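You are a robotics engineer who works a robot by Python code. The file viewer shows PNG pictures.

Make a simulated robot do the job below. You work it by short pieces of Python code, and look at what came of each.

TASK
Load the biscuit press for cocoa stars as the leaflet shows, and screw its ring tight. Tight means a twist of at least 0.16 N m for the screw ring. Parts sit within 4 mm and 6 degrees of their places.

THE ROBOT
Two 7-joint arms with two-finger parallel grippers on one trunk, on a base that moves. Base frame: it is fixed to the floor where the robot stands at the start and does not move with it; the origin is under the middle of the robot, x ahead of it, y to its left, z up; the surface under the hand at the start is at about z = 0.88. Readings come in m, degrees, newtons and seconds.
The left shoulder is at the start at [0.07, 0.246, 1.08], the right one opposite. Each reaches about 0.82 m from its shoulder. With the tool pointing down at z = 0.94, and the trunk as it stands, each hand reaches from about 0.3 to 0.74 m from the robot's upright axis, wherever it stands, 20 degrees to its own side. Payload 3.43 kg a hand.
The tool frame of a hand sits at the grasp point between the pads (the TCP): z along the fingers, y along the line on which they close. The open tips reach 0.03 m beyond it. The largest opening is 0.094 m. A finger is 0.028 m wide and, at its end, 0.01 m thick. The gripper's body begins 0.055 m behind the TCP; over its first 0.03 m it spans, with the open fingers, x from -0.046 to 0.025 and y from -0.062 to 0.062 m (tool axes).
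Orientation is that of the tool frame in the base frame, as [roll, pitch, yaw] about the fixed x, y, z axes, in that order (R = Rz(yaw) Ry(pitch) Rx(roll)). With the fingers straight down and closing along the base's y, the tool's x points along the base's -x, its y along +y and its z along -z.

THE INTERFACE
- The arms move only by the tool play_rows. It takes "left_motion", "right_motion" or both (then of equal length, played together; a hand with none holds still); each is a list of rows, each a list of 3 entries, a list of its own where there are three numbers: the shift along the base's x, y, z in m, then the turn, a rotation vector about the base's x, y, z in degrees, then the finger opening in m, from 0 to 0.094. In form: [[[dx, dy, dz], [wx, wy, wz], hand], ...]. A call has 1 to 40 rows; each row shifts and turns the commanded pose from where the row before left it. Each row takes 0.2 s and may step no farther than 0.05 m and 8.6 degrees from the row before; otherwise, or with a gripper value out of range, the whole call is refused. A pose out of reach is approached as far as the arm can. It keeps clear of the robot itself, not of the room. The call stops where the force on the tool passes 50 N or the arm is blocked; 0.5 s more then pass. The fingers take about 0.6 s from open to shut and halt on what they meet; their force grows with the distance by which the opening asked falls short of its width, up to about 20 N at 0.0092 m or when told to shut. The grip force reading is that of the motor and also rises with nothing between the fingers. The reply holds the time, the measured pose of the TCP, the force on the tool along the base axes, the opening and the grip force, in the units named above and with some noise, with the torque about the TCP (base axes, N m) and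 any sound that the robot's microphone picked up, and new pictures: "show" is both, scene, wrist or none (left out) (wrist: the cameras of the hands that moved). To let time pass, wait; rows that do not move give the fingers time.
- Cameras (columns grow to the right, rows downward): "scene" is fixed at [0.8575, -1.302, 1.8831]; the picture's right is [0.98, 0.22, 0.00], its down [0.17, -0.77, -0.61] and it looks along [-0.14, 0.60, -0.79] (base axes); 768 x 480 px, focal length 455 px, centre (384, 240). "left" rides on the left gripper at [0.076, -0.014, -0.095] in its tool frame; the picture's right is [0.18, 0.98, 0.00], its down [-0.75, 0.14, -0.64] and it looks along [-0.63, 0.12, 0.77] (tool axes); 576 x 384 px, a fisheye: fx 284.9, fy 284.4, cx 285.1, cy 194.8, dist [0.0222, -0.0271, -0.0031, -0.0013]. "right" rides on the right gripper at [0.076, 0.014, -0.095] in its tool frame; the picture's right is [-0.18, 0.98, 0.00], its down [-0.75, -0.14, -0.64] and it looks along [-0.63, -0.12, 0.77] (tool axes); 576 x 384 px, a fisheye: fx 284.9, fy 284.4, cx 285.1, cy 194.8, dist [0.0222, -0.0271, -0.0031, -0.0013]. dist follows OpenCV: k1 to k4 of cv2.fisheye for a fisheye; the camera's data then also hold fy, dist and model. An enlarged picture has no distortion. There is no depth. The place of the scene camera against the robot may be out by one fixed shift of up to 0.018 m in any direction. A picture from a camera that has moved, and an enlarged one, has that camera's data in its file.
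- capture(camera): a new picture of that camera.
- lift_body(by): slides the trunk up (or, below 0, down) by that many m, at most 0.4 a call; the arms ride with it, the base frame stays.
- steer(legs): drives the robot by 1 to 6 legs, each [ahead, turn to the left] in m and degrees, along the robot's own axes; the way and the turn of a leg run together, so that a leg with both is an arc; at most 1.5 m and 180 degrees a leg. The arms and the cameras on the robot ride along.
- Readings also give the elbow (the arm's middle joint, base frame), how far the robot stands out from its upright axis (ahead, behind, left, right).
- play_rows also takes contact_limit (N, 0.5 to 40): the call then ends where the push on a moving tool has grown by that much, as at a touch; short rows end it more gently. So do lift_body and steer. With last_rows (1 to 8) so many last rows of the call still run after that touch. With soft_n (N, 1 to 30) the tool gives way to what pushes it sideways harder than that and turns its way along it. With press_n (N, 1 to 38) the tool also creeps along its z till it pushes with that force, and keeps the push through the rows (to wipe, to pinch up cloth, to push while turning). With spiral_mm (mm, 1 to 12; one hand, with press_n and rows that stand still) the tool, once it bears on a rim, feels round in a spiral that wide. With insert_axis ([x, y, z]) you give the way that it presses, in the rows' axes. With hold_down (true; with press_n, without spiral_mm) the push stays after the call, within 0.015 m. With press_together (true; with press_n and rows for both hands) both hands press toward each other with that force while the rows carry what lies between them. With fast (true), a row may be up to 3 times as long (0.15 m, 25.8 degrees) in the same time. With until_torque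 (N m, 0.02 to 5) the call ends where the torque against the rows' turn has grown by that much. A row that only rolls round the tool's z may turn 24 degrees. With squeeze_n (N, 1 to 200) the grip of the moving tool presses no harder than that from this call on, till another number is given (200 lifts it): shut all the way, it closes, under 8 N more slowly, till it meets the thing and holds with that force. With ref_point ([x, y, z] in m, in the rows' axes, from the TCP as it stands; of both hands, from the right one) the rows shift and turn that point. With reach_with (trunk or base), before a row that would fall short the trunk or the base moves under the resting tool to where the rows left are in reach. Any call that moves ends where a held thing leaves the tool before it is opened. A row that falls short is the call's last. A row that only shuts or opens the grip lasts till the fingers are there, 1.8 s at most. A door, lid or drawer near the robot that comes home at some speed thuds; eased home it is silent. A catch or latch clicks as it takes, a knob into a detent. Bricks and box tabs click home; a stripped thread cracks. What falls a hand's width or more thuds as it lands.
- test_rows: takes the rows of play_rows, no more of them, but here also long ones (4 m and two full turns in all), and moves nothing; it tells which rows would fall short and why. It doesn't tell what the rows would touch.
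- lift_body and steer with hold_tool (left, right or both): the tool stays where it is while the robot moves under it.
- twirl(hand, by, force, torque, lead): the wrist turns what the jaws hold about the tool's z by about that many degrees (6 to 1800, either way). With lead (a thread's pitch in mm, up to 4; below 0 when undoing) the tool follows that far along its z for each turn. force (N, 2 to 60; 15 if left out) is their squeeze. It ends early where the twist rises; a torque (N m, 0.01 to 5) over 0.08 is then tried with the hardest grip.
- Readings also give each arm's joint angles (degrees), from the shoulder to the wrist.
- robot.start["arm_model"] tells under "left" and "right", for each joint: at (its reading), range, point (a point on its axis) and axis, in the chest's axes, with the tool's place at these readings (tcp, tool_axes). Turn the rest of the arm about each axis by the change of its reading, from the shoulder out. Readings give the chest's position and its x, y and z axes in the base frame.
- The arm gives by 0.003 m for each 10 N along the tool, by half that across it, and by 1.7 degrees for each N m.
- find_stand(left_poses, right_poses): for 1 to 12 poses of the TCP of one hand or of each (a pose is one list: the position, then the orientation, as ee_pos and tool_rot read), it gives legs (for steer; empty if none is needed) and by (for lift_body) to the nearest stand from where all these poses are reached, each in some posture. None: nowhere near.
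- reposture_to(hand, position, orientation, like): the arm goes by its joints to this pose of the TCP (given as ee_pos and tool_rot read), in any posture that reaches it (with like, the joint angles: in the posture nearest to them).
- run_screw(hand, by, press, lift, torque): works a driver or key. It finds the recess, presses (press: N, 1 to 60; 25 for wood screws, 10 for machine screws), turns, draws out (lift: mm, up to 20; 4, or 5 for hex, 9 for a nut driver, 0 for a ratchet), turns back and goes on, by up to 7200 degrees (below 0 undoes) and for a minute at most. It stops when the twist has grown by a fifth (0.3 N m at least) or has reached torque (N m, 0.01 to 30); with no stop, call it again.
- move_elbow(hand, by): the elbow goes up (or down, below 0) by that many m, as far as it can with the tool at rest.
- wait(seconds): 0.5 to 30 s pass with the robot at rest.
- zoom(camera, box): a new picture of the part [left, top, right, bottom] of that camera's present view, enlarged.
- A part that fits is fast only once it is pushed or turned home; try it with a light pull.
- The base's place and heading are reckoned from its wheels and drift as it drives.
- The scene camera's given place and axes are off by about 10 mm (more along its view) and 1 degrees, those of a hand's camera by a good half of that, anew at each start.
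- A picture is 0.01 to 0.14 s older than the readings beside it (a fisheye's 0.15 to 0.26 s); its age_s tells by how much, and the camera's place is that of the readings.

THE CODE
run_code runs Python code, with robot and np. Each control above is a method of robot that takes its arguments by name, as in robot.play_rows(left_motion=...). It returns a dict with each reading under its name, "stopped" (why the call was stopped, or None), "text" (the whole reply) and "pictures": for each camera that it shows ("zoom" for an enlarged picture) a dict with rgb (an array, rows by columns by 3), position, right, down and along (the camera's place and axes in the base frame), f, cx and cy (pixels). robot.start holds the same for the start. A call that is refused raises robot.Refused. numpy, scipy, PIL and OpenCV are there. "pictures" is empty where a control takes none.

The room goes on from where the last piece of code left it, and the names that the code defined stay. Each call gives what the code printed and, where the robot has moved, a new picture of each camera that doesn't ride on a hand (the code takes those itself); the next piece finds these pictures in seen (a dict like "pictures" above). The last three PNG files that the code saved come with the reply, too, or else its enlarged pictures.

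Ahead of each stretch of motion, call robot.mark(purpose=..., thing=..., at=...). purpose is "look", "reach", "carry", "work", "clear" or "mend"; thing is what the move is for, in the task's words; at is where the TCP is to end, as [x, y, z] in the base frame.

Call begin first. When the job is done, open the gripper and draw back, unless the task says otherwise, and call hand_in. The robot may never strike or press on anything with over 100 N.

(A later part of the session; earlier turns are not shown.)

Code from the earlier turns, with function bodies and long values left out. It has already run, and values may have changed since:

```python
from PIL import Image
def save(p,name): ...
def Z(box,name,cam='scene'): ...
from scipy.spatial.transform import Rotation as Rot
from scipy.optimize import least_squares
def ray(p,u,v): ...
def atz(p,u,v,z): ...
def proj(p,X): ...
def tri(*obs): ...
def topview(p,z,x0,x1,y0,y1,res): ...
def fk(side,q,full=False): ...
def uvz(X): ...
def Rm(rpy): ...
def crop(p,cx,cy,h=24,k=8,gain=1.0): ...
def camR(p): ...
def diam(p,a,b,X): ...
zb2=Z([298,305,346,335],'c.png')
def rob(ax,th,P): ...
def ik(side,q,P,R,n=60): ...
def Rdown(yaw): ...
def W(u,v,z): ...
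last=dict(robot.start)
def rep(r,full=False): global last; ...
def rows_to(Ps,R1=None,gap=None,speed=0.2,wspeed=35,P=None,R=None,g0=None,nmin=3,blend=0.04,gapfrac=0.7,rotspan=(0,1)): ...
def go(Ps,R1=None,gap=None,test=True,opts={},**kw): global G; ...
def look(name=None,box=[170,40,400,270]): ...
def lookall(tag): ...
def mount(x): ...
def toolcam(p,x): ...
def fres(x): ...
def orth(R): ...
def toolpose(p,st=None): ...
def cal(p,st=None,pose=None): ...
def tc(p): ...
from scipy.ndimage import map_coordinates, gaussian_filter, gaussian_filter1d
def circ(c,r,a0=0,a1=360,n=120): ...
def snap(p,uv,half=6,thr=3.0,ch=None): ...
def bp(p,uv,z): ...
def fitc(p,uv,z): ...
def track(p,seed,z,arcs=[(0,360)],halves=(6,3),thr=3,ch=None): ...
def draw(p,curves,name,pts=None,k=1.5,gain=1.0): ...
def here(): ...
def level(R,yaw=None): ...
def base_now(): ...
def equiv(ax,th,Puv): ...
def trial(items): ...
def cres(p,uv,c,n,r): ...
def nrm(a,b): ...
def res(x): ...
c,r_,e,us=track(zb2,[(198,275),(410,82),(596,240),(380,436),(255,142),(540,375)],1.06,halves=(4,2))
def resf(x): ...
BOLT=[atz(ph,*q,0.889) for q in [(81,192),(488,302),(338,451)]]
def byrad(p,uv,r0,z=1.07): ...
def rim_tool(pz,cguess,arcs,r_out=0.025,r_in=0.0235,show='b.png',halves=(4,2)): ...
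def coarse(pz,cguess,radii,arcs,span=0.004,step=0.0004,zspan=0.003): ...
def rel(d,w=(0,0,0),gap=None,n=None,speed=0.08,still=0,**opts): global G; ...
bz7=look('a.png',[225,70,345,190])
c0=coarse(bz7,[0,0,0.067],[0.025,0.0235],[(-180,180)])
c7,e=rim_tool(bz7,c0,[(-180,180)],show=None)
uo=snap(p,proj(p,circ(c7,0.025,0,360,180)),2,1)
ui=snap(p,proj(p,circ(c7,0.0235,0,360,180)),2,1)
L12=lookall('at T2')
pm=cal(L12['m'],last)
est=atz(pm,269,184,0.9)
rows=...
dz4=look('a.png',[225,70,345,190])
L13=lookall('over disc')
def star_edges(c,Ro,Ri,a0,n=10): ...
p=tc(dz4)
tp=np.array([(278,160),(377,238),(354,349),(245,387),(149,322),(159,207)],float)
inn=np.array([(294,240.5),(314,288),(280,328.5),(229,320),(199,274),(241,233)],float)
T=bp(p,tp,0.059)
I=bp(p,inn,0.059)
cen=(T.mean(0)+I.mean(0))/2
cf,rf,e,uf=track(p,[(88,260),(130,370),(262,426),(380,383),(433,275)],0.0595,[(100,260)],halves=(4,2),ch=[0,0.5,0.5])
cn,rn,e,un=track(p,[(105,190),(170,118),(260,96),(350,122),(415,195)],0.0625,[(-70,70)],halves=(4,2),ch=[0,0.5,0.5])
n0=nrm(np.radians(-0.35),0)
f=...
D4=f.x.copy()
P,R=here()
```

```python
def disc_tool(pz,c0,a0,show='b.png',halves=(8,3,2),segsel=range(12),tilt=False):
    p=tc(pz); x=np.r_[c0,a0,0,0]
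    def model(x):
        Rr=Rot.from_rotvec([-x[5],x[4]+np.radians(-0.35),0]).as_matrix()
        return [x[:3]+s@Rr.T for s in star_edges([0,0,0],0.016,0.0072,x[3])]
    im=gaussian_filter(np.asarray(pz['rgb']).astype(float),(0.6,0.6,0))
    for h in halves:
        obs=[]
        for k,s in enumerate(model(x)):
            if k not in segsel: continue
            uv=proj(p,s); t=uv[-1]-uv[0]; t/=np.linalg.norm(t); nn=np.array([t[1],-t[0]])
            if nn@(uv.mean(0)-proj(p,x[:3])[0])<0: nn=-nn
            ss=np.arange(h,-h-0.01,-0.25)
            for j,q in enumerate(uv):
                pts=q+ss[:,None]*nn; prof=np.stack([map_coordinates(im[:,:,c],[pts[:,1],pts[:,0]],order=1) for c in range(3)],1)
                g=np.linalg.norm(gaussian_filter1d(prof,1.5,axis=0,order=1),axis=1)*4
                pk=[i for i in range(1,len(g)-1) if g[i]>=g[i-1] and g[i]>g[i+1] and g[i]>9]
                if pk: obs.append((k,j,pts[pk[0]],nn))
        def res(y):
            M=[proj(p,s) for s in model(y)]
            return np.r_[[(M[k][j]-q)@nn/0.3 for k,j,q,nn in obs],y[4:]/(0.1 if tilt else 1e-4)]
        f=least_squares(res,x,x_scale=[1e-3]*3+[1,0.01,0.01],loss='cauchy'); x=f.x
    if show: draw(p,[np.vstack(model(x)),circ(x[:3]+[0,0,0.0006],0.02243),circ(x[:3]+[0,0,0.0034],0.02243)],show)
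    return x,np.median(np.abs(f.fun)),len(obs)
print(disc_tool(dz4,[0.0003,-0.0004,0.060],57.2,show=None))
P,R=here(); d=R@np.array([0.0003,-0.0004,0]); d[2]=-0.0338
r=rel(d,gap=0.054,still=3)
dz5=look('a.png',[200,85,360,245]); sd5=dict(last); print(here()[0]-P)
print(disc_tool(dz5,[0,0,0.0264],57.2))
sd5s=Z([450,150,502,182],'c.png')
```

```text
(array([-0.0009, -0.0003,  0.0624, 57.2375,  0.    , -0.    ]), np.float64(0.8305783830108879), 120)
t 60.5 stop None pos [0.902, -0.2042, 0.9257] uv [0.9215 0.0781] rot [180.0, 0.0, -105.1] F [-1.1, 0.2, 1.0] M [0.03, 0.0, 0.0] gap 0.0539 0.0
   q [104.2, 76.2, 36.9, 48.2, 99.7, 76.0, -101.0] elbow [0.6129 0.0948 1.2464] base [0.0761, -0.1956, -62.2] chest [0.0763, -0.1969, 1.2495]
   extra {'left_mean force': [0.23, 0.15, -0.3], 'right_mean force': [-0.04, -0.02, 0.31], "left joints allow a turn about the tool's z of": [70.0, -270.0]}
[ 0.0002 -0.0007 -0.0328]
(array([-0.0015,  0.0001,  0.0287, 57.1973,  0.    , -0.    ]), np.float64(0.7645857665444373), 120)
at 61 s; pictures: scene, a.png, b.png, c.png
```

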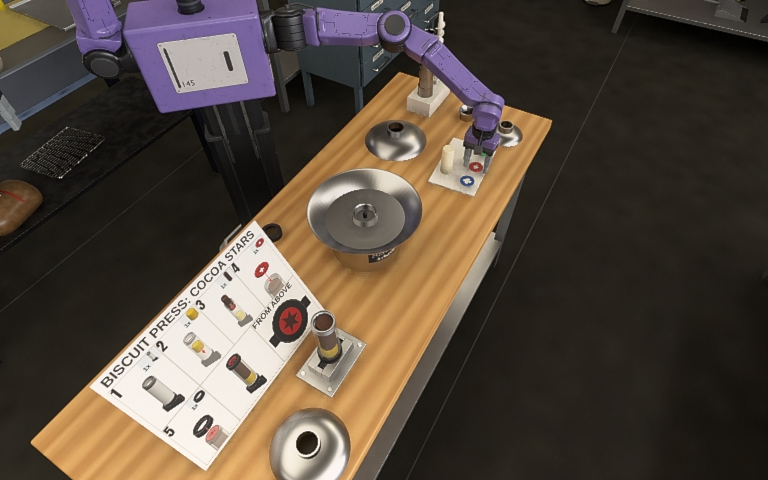

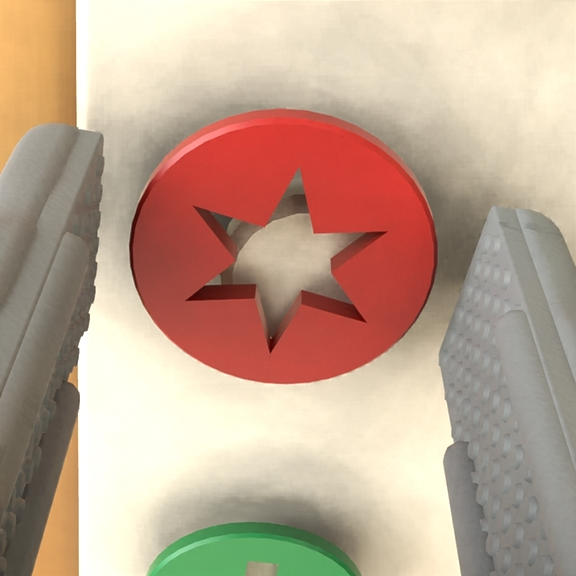

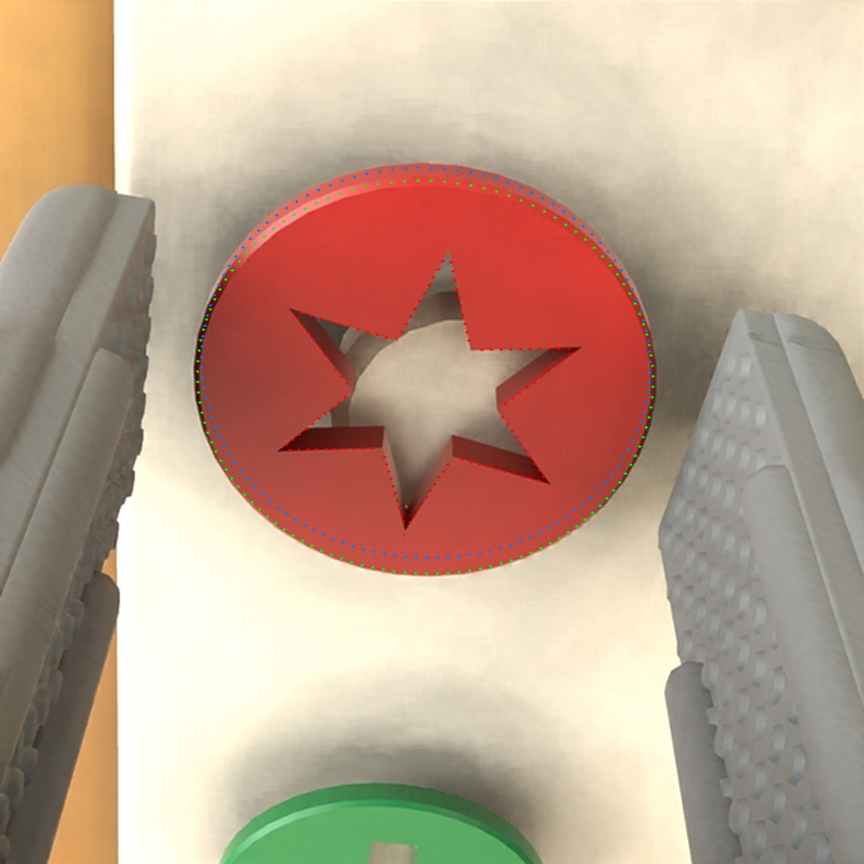

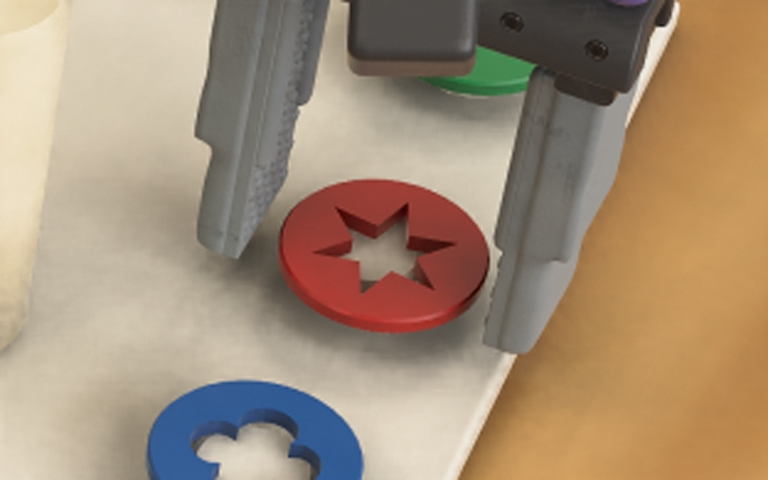

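```python
Image.fromarray(np.hstack([crop(sd5s,237,259,h=32,k=6),crop(sd5s,483,345,h=32,k=6)])).save('a.png')
P,R=here()
tps=np.array([(334,206),(409,202),(458,244),(434,291),(360,295),(312,253)],float)
def scene_in_tool(ps,R,corners,gap):
    q=dict(ps); Rc=R.T@camR(ps); q['right'],q['down'],q['along']=Rc[:,0],Rc[:,1],Rc[:,2]; o0=R.T@(ps['position']-P)
    X=np.array([[0.0137,gap/2+0.0006,0.03],[0.0137,-gap/2-0.0006,0.03]])
    def res(o): q['position']=o; return np.r_[(proj(q,X)-corners).ravel(),(o-o0)/0.02]
    f=least_squares(res,o0,x_scale=1e-3); q['position']=f.x; print('cam shift',R@(f.x-o0),f.fun[:4]); return q
q=scene_in_tool(sd5s,R,np.array([(237,259),(483,345)],float),0.0539)
x5,_,_=disc_tool(dz5,[0,0,0.0264],57.2,show=None)
cs_=proj(q,bp(q,tps,0.027).mean(0))[0]
print(tri((q,*cs_),(tc(dz5),*proj(tc(dz5),x5[:3])[0])))
cq,rq,e,uq=track(q,[(278,242),(310,197),(375,179),(450,202),(489,255)],0.0275,[(95,255)],halves=(4,2),ch=[0,0.5,0.5]); print(cq,rq,e)
p=tc(dz5); cf,rf,e,uf=track(p,[(130,255),(165,338),(283,384),(400,340),(437,258)],0.027,[(100,260)],halves=(4,2),ch=[0,0.5,0.5]); print(byrad(p,uf,0.02243,0.027))
```

```text
cam shift [-0.0031  0.0067 -0.0028] [-0.1079  0.6036  0.1059 -0.599 ]
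(array([ 0.0003, -0.0001,  0.0258]), [0.0001, 0.0001])
[-0.001   0.0003  0.0275] 0.022016295669625555 6.42144646367318e-05
[-0.0005 -0.0001  0.0276]
at 61 s; pictures: a.png
```

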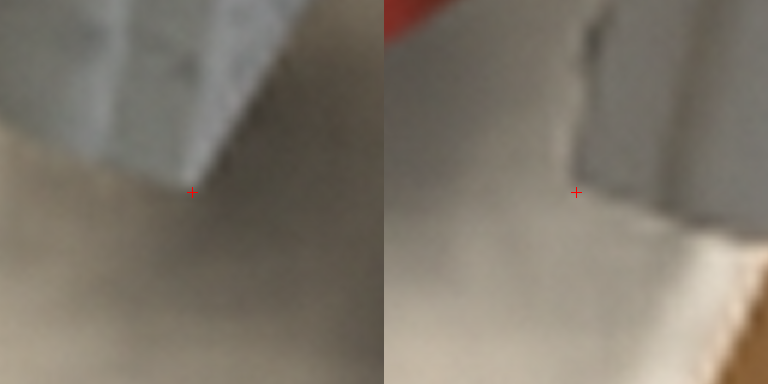

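```python
r=rel([0,0,0],gap=0.0,n=1,still=1,squeeze_n=10)
dz6=look('a.png',[200,85,360,245]); print(disc_tool(dz6,x5[:3],57.2,show=None,tilt=True))
if 0.040<r['left_finger_gap']<0.046:
    robot.mark(purpose='carry',thing='red star disc to the barrel of the biscuit press',at=[0.646,-0.914,1.10])
    P,R=here()
    r=go([[P[0],P[1],1.0],[P[0],P[1],1.14]],Rdown(-125),P=P,speed=0.16,rotspan=(0.4,1))
    dz7=look('b.png',[200,85,360,245]); print(disc_tool(dz7,x5[:3],57.2,show=None,tilt=True))
```

```text
t 61.7 stop None pos [0.9025, -0.204, 0.9256] uv [0.9219 0.0784] rot [179.9, 0.0, -105.0] F [0.2, 0.1, 0.6] M [0.02, 0.03, 0.03] gap 0.0436 9.4
   q [103.9, 76.1, 36.9, 47.8, 100.0, 76.1, -101.2] elbow [0.6129 0.0948 1.2464] base [0.0761, -0.1956, -62.2] chest [0.0763, -0.1969, 1.2495]
   extra {'left_mean force': [-0.11, -0.03, -0.28], 'right_mean force': [0.07, -0.07, 0.2], "left joints allow a turn about the tool's z of": [70.0, -270.0]}
(array([-0.0014,  0.0003,  0.028 , 57.3042, -0.0042, -0.008 ]), np.float64(0.7653291250156418), 120)
t 64.5 stop None pos [0.9023, -0.2033, 1.1408] uv [0.9215 0.079 ] rot [-179.8, 0.2, -125.0] F [0.3, 0.5, -0.5] M [0.01, -0.02, 0.01] gap 0.0436 9.3
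   q [147.9, 81.7, 36.2, 53.8, 52.5, 119.7, -134.8] elbow [0.5926 0.1246 1.2847] base [0.0761, -0.1956, -62.2] chest [0.0763, -0.1969, 1.2495]
   extra {"left joints allow a turn about the tool's z of": [40.0, -310.0]}
(array([-0.0011,  0.0003,  0.0277, 57.2097, -0.0074, -0.0036]), np.float64(0.7438302316766456), 120)
at 64 s; pictures: scene, a.png, b.png
```

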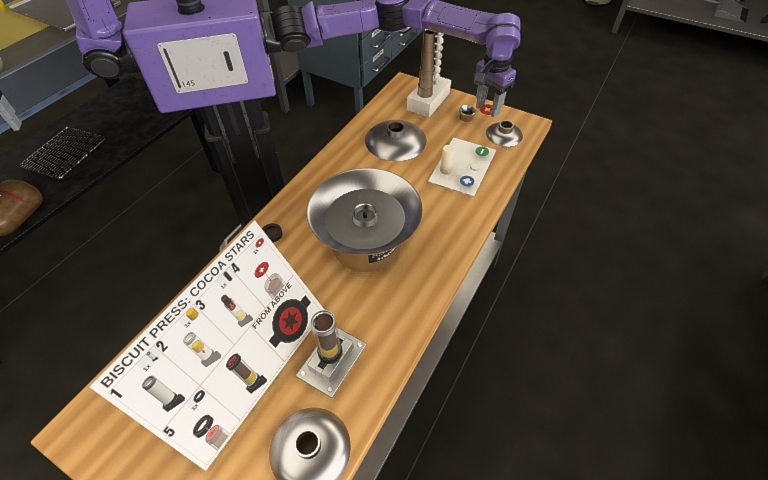

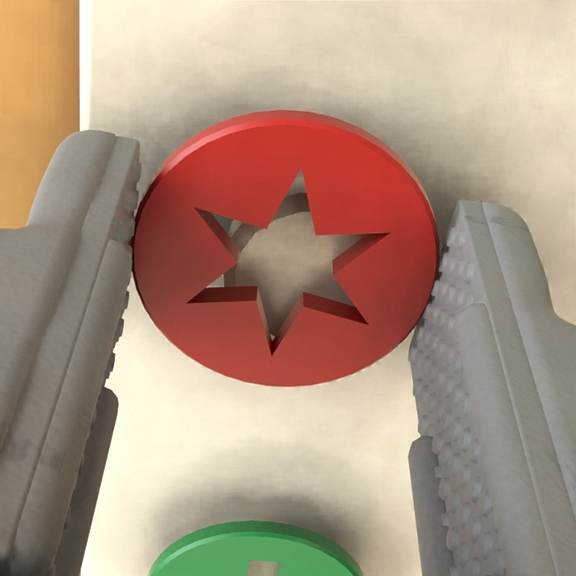

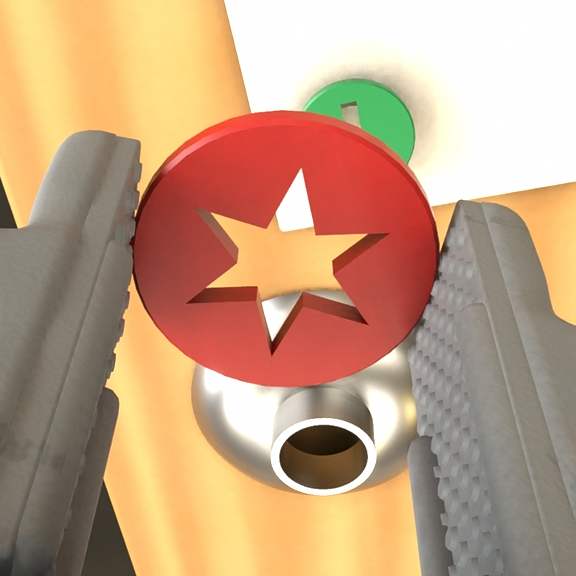

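```python
r=rep(robot.steer(legs=[[0,-41.5],[0.165,0]])); print(base_now())
L14=lookall('disc at B'); save(L14['w'],'c.png'); bz8=look('a.png',[205,25,365,185]); sb8=dict(last); P,R=here()
c0=coarse(bz8,R.T@(np.array([0.646,-0.914,1.069])-P),[0.025,0.0235],[(-70,80)],span=0.016,step=0.0005,zspan=0.0); c8,e=rim_tool(bz8,c0,[(-70,80)]); print(c0,c8,e,P+R@c8)
```

```text
t 68.6 stop None pos [0.6508, -0.9097, 1.1416] uv [ 0.8954 -0.6703] rot [-179.9, 0.2, -166.4] F [0.1, -0.3, -0.6] M [-0.01, -0.02, 0.0] gap 0.0436 9.2
   q [147.6, 81.5, 36.1, 53.6, 52.9, 119.6, -134.8] elbow [ 0.6791 -0.4179  1.2895] base [0.038, -0.3604, -103.6] chest [0.0367, -0.3584, 1.2488]
(array([ 0.1452, -0.332 ]), -86.0)
[ 0.0043 -0.0004  0.0713] [ 0.0046 -0.0005  0.0693] 0.7959113635108706 [ 0.6467 -0.9119  1.071 ]
at 69 s; pictures: scene, c.png, a.png, b.png
```

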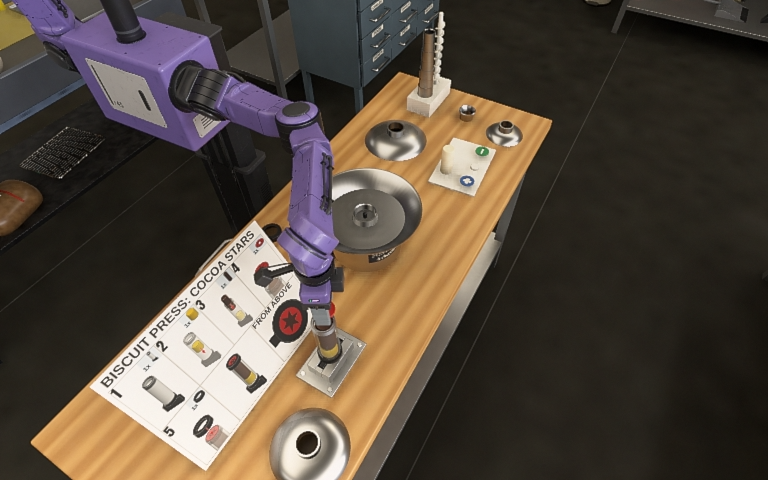

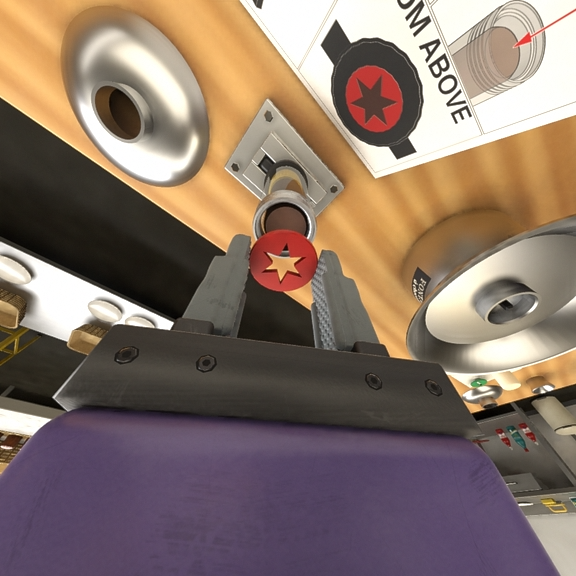

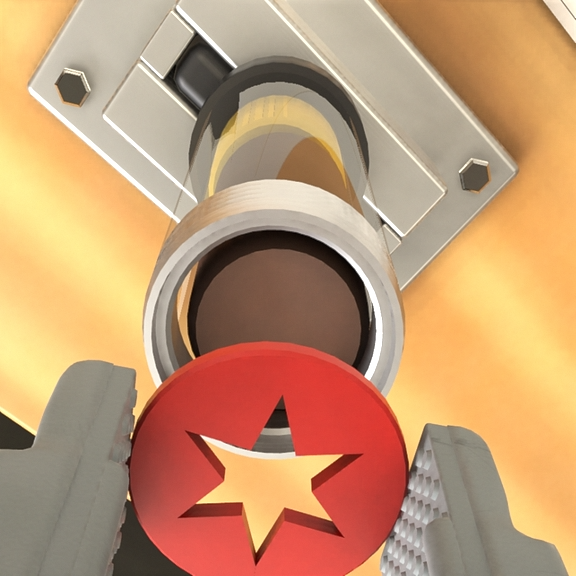

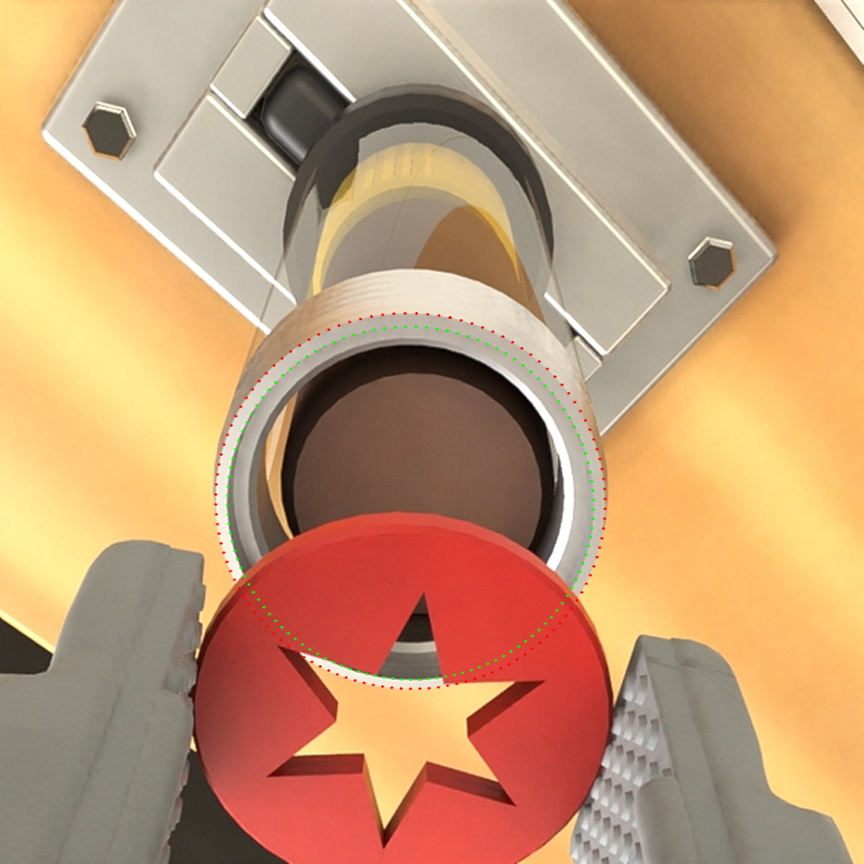

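```python
p=tc(bz8); angs=[]
for a,b,z in [((29,90),(179,222),0.255),((104,117),(195,200),0.215),((267,0),(446,191),0.215),((368,0),(517,169),0.255)]:
    A_,B_=atz(p,*a,z),atz(p,*b,z); angs.append(np.degrees(np.arctan2(*(B_-A_)[1::-1])))
b0,b1=atz(p,73,88,0.251),atz(p,475,176,0.251); ab=np.degrees(np.arctan2(*(b1-b0)[1::-1])); a0=np.degrees(np.arctan2(*(BOLT[1]-BOLT[0])[1::-1]))
print(angs,ab+(a0-72.7))
xd,_,_=disc_tool(bz8,[-0.0011,0.0003,0.0277],57.2,show=None); print(xd)
turn_tool=((np.mean(angs)-xd[3])+30)%60-30; print('turn about tool z',turn_tool)
DISC=np.array([0.0001,0.0001,0.030])
P,R=here(); d=R@(c8-DISC); d[2]=1.069+0.012+0.03-P[2]; print(d)
r=rel(d,(0,0,-turn_tool),still=3)
bz9=look('a.png',[220,75,345,200]); sb9=dict(last)
c0=coarse(bz9,[0,0,0.042],[0.025,0.0235],[(-55,62)],span=0.004); c9,e=rim_tool(bz9,c0,[(-55,62)]); print(c0,c9,e)
s9=Z([298,302,346,332],'c.png')
```

```text
[np.float64(120.64904233344102), np.float64(120.96836993226734), np.float64(120.41590556350111), np.float64(120.23659861416263)] 120.96076010217621
[-0.0012  0.0003  0.0279 57.1683 -0.     -0.    ]
turn about tool z 3.399131081636
[-0.0041 -0.0017 -0.0293]
t 70.0 stop None pos [0.6463, -0.9132, 1.1105] uv [ 0.8922 -0.675 ] rot [-180.0, 0.4, -169.6] F [-0.9, 0.7, -0.4] M [-0.01, 0.0, 0.04] gap 0.0436 10.1
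   q [145.2, 83.7, 36.0, 56.5, 55.5, 114.8, -133.5] elbow [ 0.6794 -0.4118  1.2755] base [0.038, -0.3604, -103.6] chest [0.0363, -0.359, 1.2487]
   extra {'left_mean force': [-0.11, -0.04, 0.1], 'right_mean force': [0.05, 0.3, -0.09], "left joints allow a turn about the tool's z of": [40.0, -300.0]}
[ 0.     -0.0022  0.039 ] [ 0.     -0.0021  0.0393] 0.47657477791410163
at 70 s; pictures: scene, a.png, b.png, c.png
```

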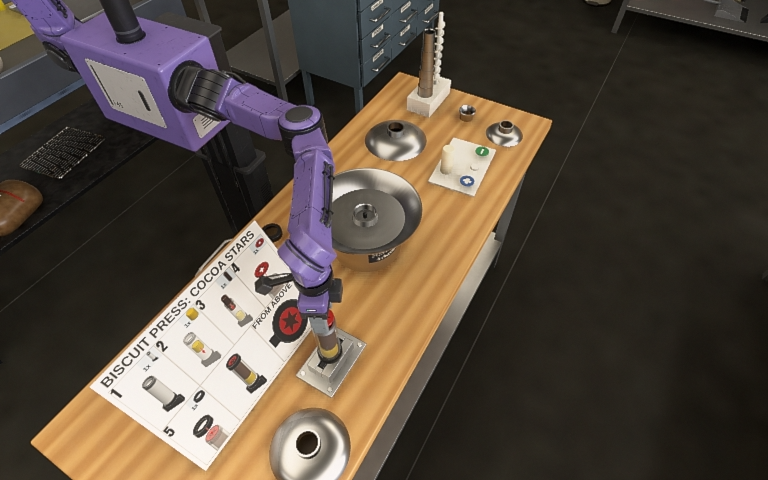

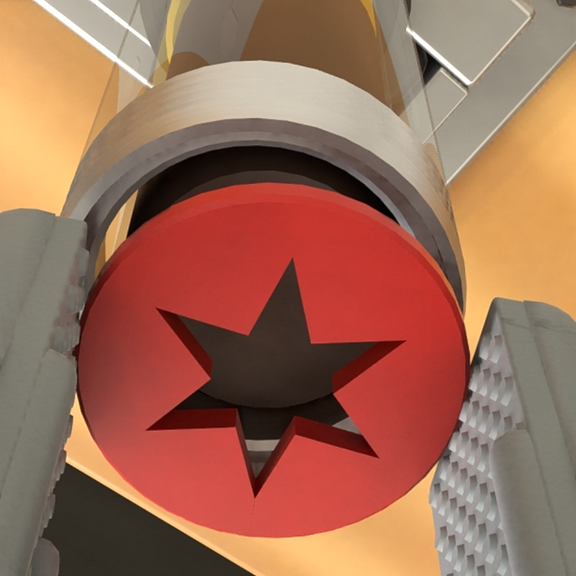

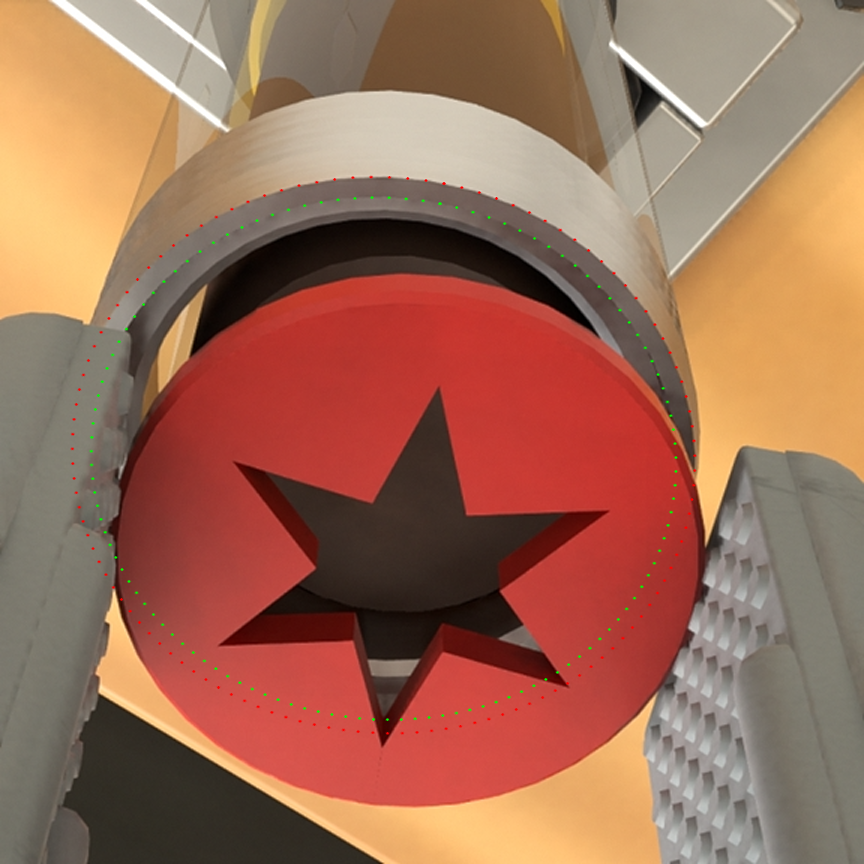

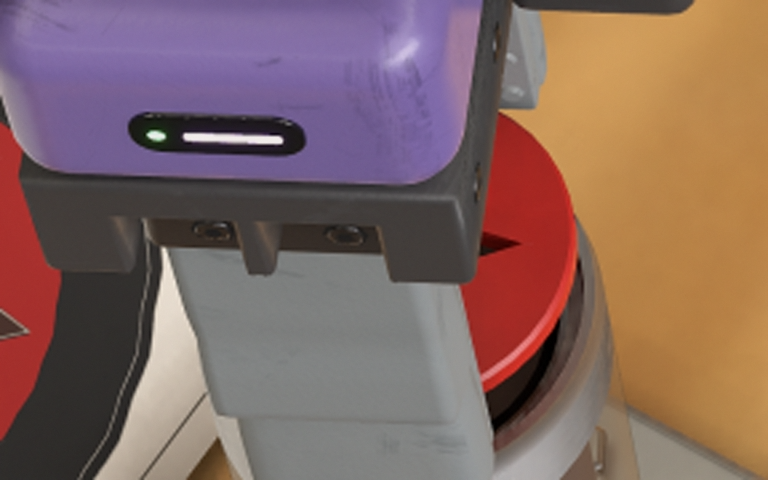

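```python
RIMS=byrad(zb2,us,0.025,1.06); print(RIMS)
def disc_scene(ps,dz,guess=(0,0),show='a.png'):
    P,R=here(); c=RIMS+np.r_[guess,dz]
    for h in (12,4):
        u=snap(ps,proj(ps,circ(c,0.0222,5,62,30)),h,ch=[0.7,-0.7,0])
        xh=R[:,0].copy(); xh[2]=0
        f=least_squares(lambda t:cres(ps,u,c+t[0]*xh,np.array([0,0,1.]),0.0222)/1e-4,[0.],x_scale=1e-3,loss='cauchy'); c=c+f.x[0]*xh
    draw(ps,[circ(c,0.0222),circ(c-[0,0,0.0028],0.0222),circ(RIMS,0.025),circ(RIMS,0.0235)],show,u)
    return R.T@(c-RIMS)
P,R=here()
print('disc relative to rim, tool axes',disc_scene(s9,0.0125,(R@[0,0.0022,0])[:2]))
```

```text
[ 0.6399 -0.9029  1.0545]
disc relative to rim, tool axes [-0.0011  0.0022 -0.0125]
at 70 s; pictures: a.png
```

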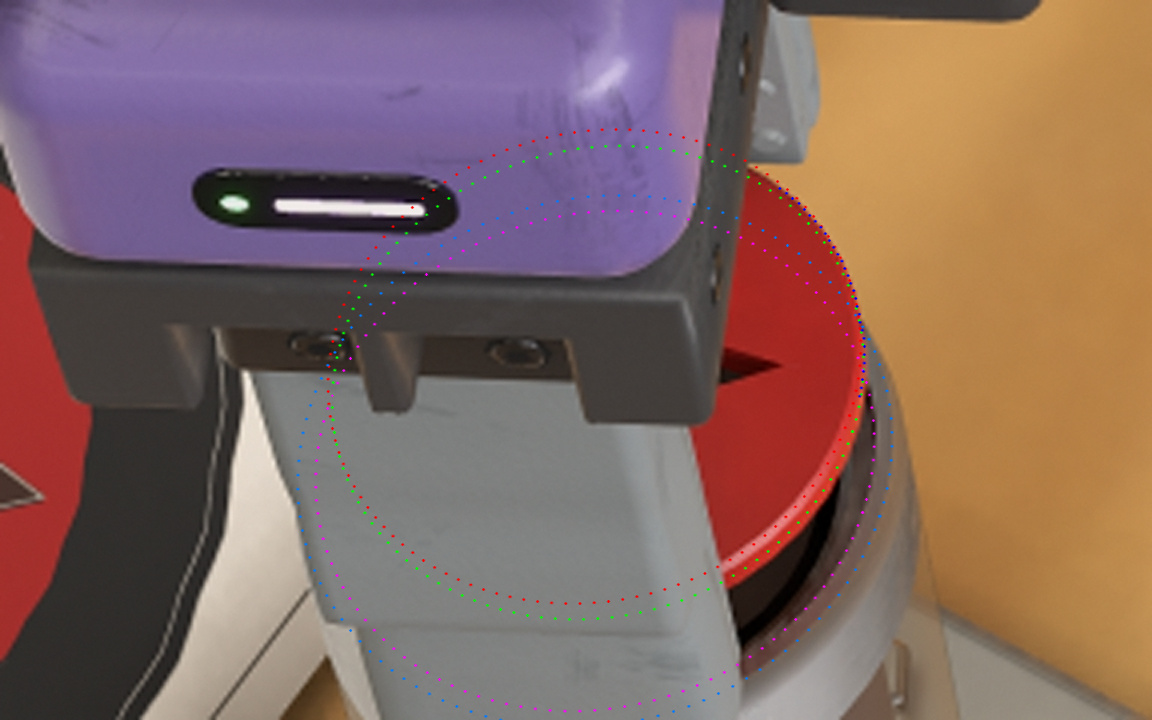

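```python
def disc_scene(ps,dz,guess=(0,0),show='a.png'):
    P,R=here(); c=RIMS+np.r_[guess,dz]; ez=np.array([0,0,1.])
    for h in (12,4):
        u=snap(ps,proj(ps,circ(c,0.0222,15,66,30)),h,ch=[0.7,-0.7,0])
        u2=snap(ps,proj(ps,circ(c-[0,0,0.0028],0.0222,-42,-5,30)),h,ch=[0.7,-0.7,0])
        f=least_squares(lambda t:np.r_[cres(ps,u,c+np.r_[t,0],ez,0.0222),cres(ps,u2,c+np.r_[t,-0.0028],ez,0.0222)]/1e-4,[0.,0.],x_scale=1e-3,loss='cauchy'); c=c+np.r_[f.x,0]
    draw(ps,[circ(c,0.0222),circ(c-[0,0,0.0028],0.0222),circ(RIMS,0.025),circ(RIMS,0.0235)],show)
    return R.T@(c-RIMS)
for dz in (0.0125,0.0135,0.0145): print(disc_scene(s9,dz,(R@[0,0.0022,0])[:2]))
Image.fromarray(np.hstack([crop(zb2,570,340,h=100,k=3),crop(s9,570,340-48,h=100,k=3)])).save('b.png')
print({k:zb2[k] for k in ('f','cx','cy')},{k:s9[k] for k in ('f','cx','cy')})
Image.fromarray(np.hstack([crop(zb2,570,300,h=100,k=3),crop(s9,570,348,h=100,k=3)])).save('b.png')
# hand camera: rim with its far inner edge seen through the star
p=tc(bz9); Image.fromarray(crop(bz9,258,462,h=40,k=8,gain=1.4)).save('c.png')
for rr,dz in ((0.0235,0),(0.0235,0.004),(0.0213,0.004),(0.0203,0.005),(0.025,0)): print(rr,dz,proj(p,c9+[-rr,0.0035,dz]))
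```

```text
[-0.0014  0.0015 -0.0125]
[-0.0016  0.0009 -0.0135]
[-0.001   0.0016 -0.0145]
{'f': 7283.8, 'cx': 1376.0, 'cy': -1040.0} {'f': 7283.8, 'cx': 1376.0, 'cy': -992.0}
0.0235 0 [[251.2285 480.7069]]
0.0235 0.004 [[252.161 463.222]]
0.0213 0.004 [[254.9369 450.2157]]
0.0203 0.005 [[256.4259 439.9967]]
0.025 0 [[249.3326 489.5142]]
at 70 s; pictures: a.png, b.png, c.png
```

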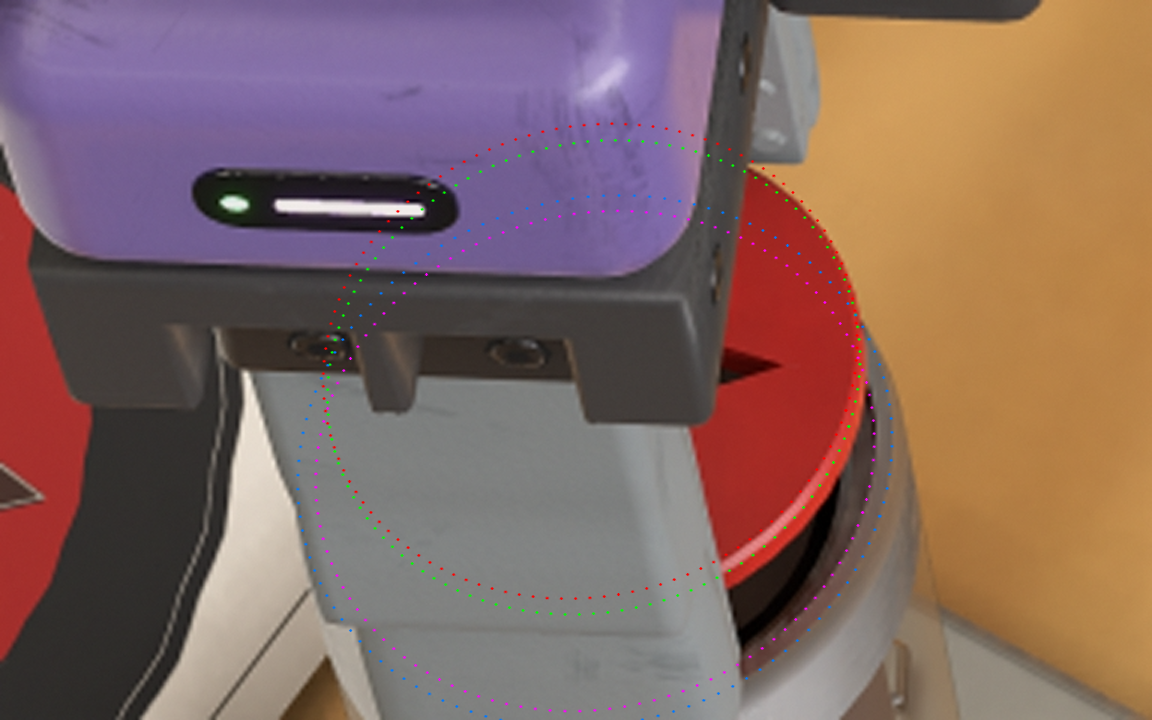

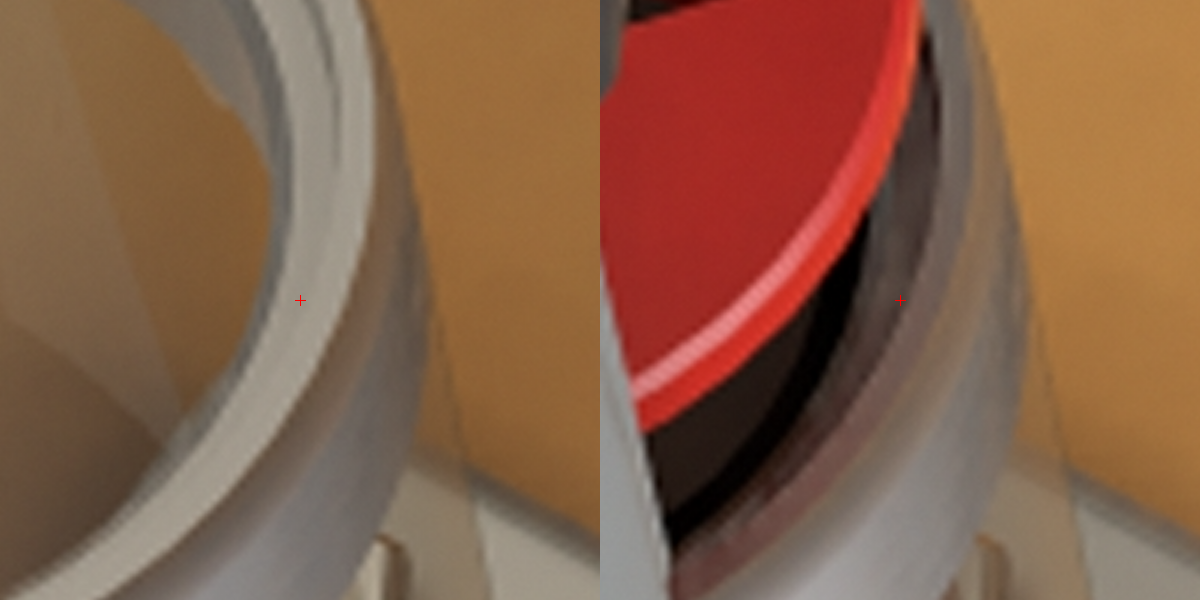

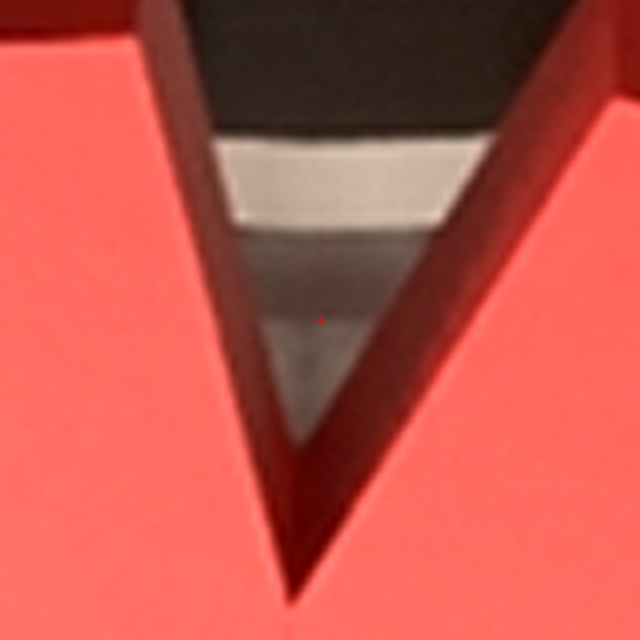

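```python
P,R=here(); d=R@np.array([0.001,-0.0023,0]); d[2]=-0.0058
r=rel(d,n=3,still=3,contact_limit=3)
bz10=look('c.png',[220,85,345,210]); s10=Z([298,302,346,332],'x.png')
c0=coarse(bz10,[-0.001,0,0.0335],[0.025,0.0235],[(-50,58)],span=0.002); c10,e=rim_tool(bz10,c0,[(-50,58)]); print('rim',c10,e)
def disc_outline(pz,c):
    p=tc(pz); c=np.array(c,float)
    for h in (8,3):
        uf=snap(p,proj(p,circ(c,0.0225,115,245,60)),h,ch=[0.7,-0.7,0]); un=snap(p,proj(p,circ(c+[0,0,0.0028],0.0225,-50,55,60)),h,ch=[0.7,-0.7,0])
        f=least_squares(lambda x:np.r_[cres(p,uf,x,np.array([0,0,1.]),0.0225),cres(p,un,x+[0,0,0.0028],np.array([0,0,1.]),0.0225)]/5e-5,c,x_scale=1e-3,loss='cauchy'); c=f.x
    return c
print('disc',disc_outline(bz10,[-0.001,0.0002,0.028]))
P,R=here(); print('scene',disc_scene(s10,0.0054))
Image.fromarray(bz10['rgb']).save('c.png')
```

```text
t 71.3 stop None pos [0.646, -0.9163, 1.1044] uv [ 0.8928 -0.6781] rot [-179.9, 0.3, -170.0] F [-0.2, -0.1, 0.5] M [-0.03, 0.04, -0.03] gap 0.0436 9.8
   q [143.4, 82.9, 35.9, 55.7, 57.9, 112.9, -133.3] elbow [ 0.6823 -0.4172  1.2783] base [0.038, -0.3604, -103.6] chest [0.0365, -0.359, 1.2487]
   extra {'left_mean force': [-0.06, -0.29, 0.11], 'right_mean force': [0.08, -0.27, 0.03], "left joints allow a turn about the tool's z of": [40.0, -300.0]}
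rim [-0.0003  0.0012  0.0339] 0.49473390615954044
disc [-0.0001  0.0001  0.0265]
scene [-0.0008 -0.0003 -0.0054]
at 71 s; pictures: scene, b.png, a.png, c.png
```

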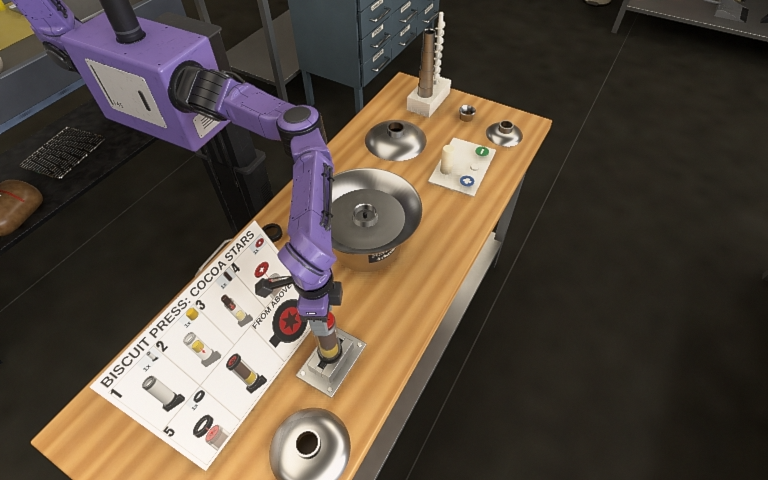

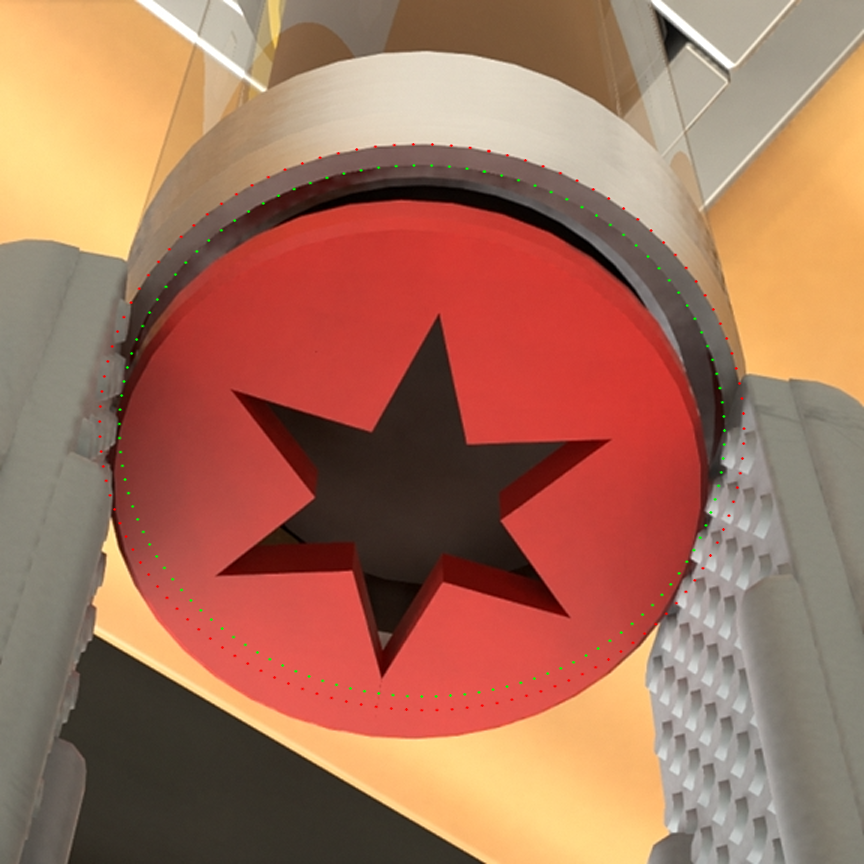

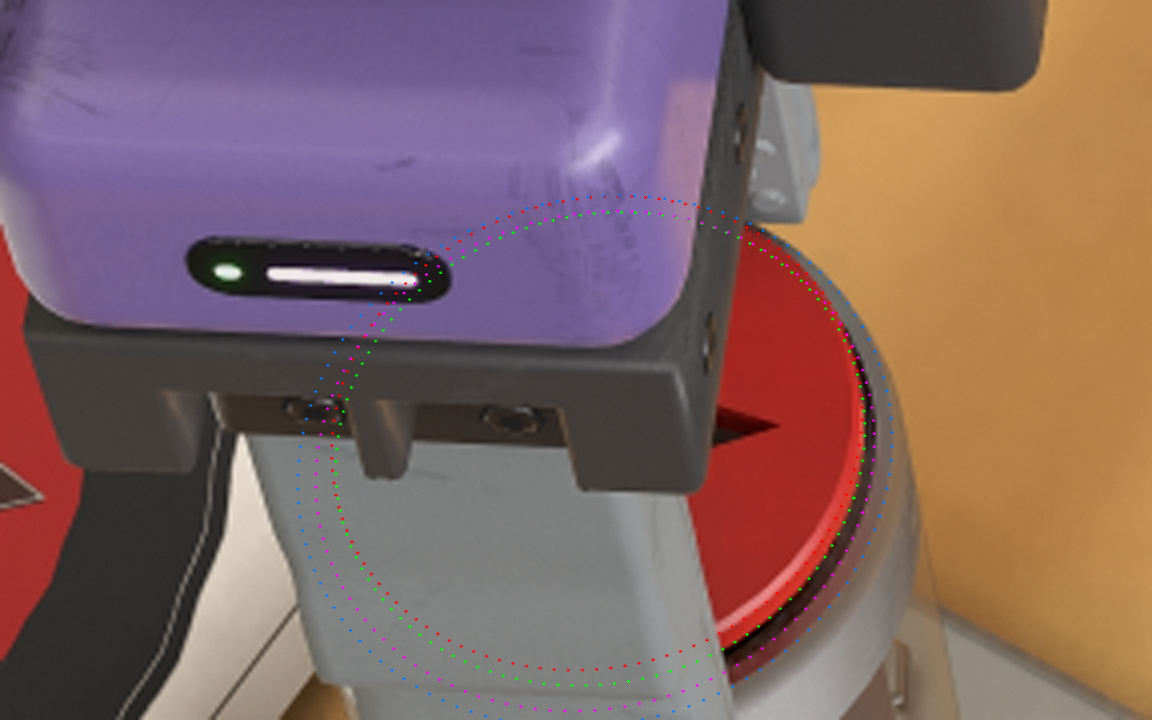

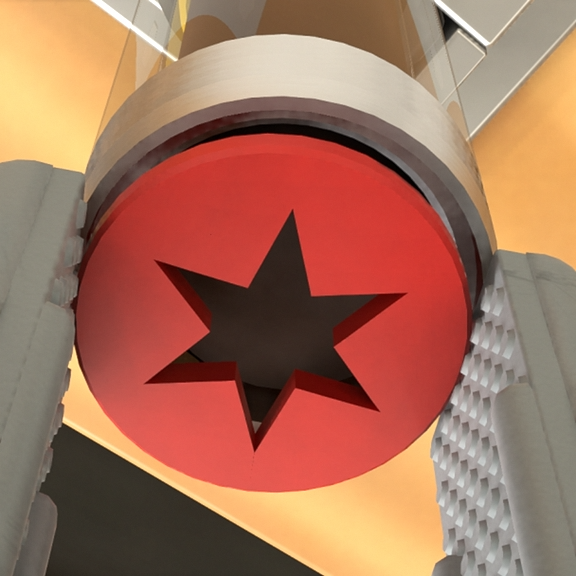

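```python
P,R=here(); d=R@np.array([0.0005,0.0007,0]); d[2]=-0.0022
r=rel(d,n=2,still=3,contact_limit=2.5)
bz11=look('c.png',[220,85,345,210]); s11=Z([298,302,346,332],'x.png')
c0=coarse(bz11,[-0.0008,0,0.0317],[0.025,0.0235],[(-50,58)],span=0.002,zspan=0.002); c11,e=rim_tool(bz11,c0,[(-50,58)]); print('rim',c11,e)
print('disc',disc_outline(bz11,[-0.001,0.0002,0.028]))
P,R=here(); print('scene',disc_scene(s11,0.0039))
Image.fromarray(bz11['rgb']).save('c.png')
```

```text
t 72.5 stop stopped in row 4 (left hand): the force on the tool changed by as much as was asked; the commanded pose now lies on the row's line, as far along as the tool got pos [0.6461, -0.9146, 1.1025] uv [ 0.8924 -0.6764] rot [-179.9, 0.2, -170.0] F [0.1, -1.0, 1.0] M [-0.04, 0.0, 0.03] gap 0.0436 9.3
   q [143.4, 83.1, 35.9, 55.9, 57.9, 112.8, -133.1] elbow [ 0.6802 -0.4168  1.2777] base [0.038, -0.3604, -103.6] chest [0.0364, -0.3589, 1.2487]
   extra {'left_mean force': [-0.01, -1.35, 2.58], 'right_mean force': [-0.26, 0.54, 1.07], "left joints allow a turn about the tool's z of": [40.0, -300.0], 'stopped in row 4 (left hand)': "the force on the tool changed by as much as was asked; the commanded pose now lies on the row's line, as far along as the tool got"}
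rim [-0.0004  0.0011  0.0328] 0.5155848915316952
disc [-0.0001  0.0001  0.0265]
scene [-0.0004  0.0001 -0.0039]
at 73 s; pictures: scene, b.png, a.png, c.png
```

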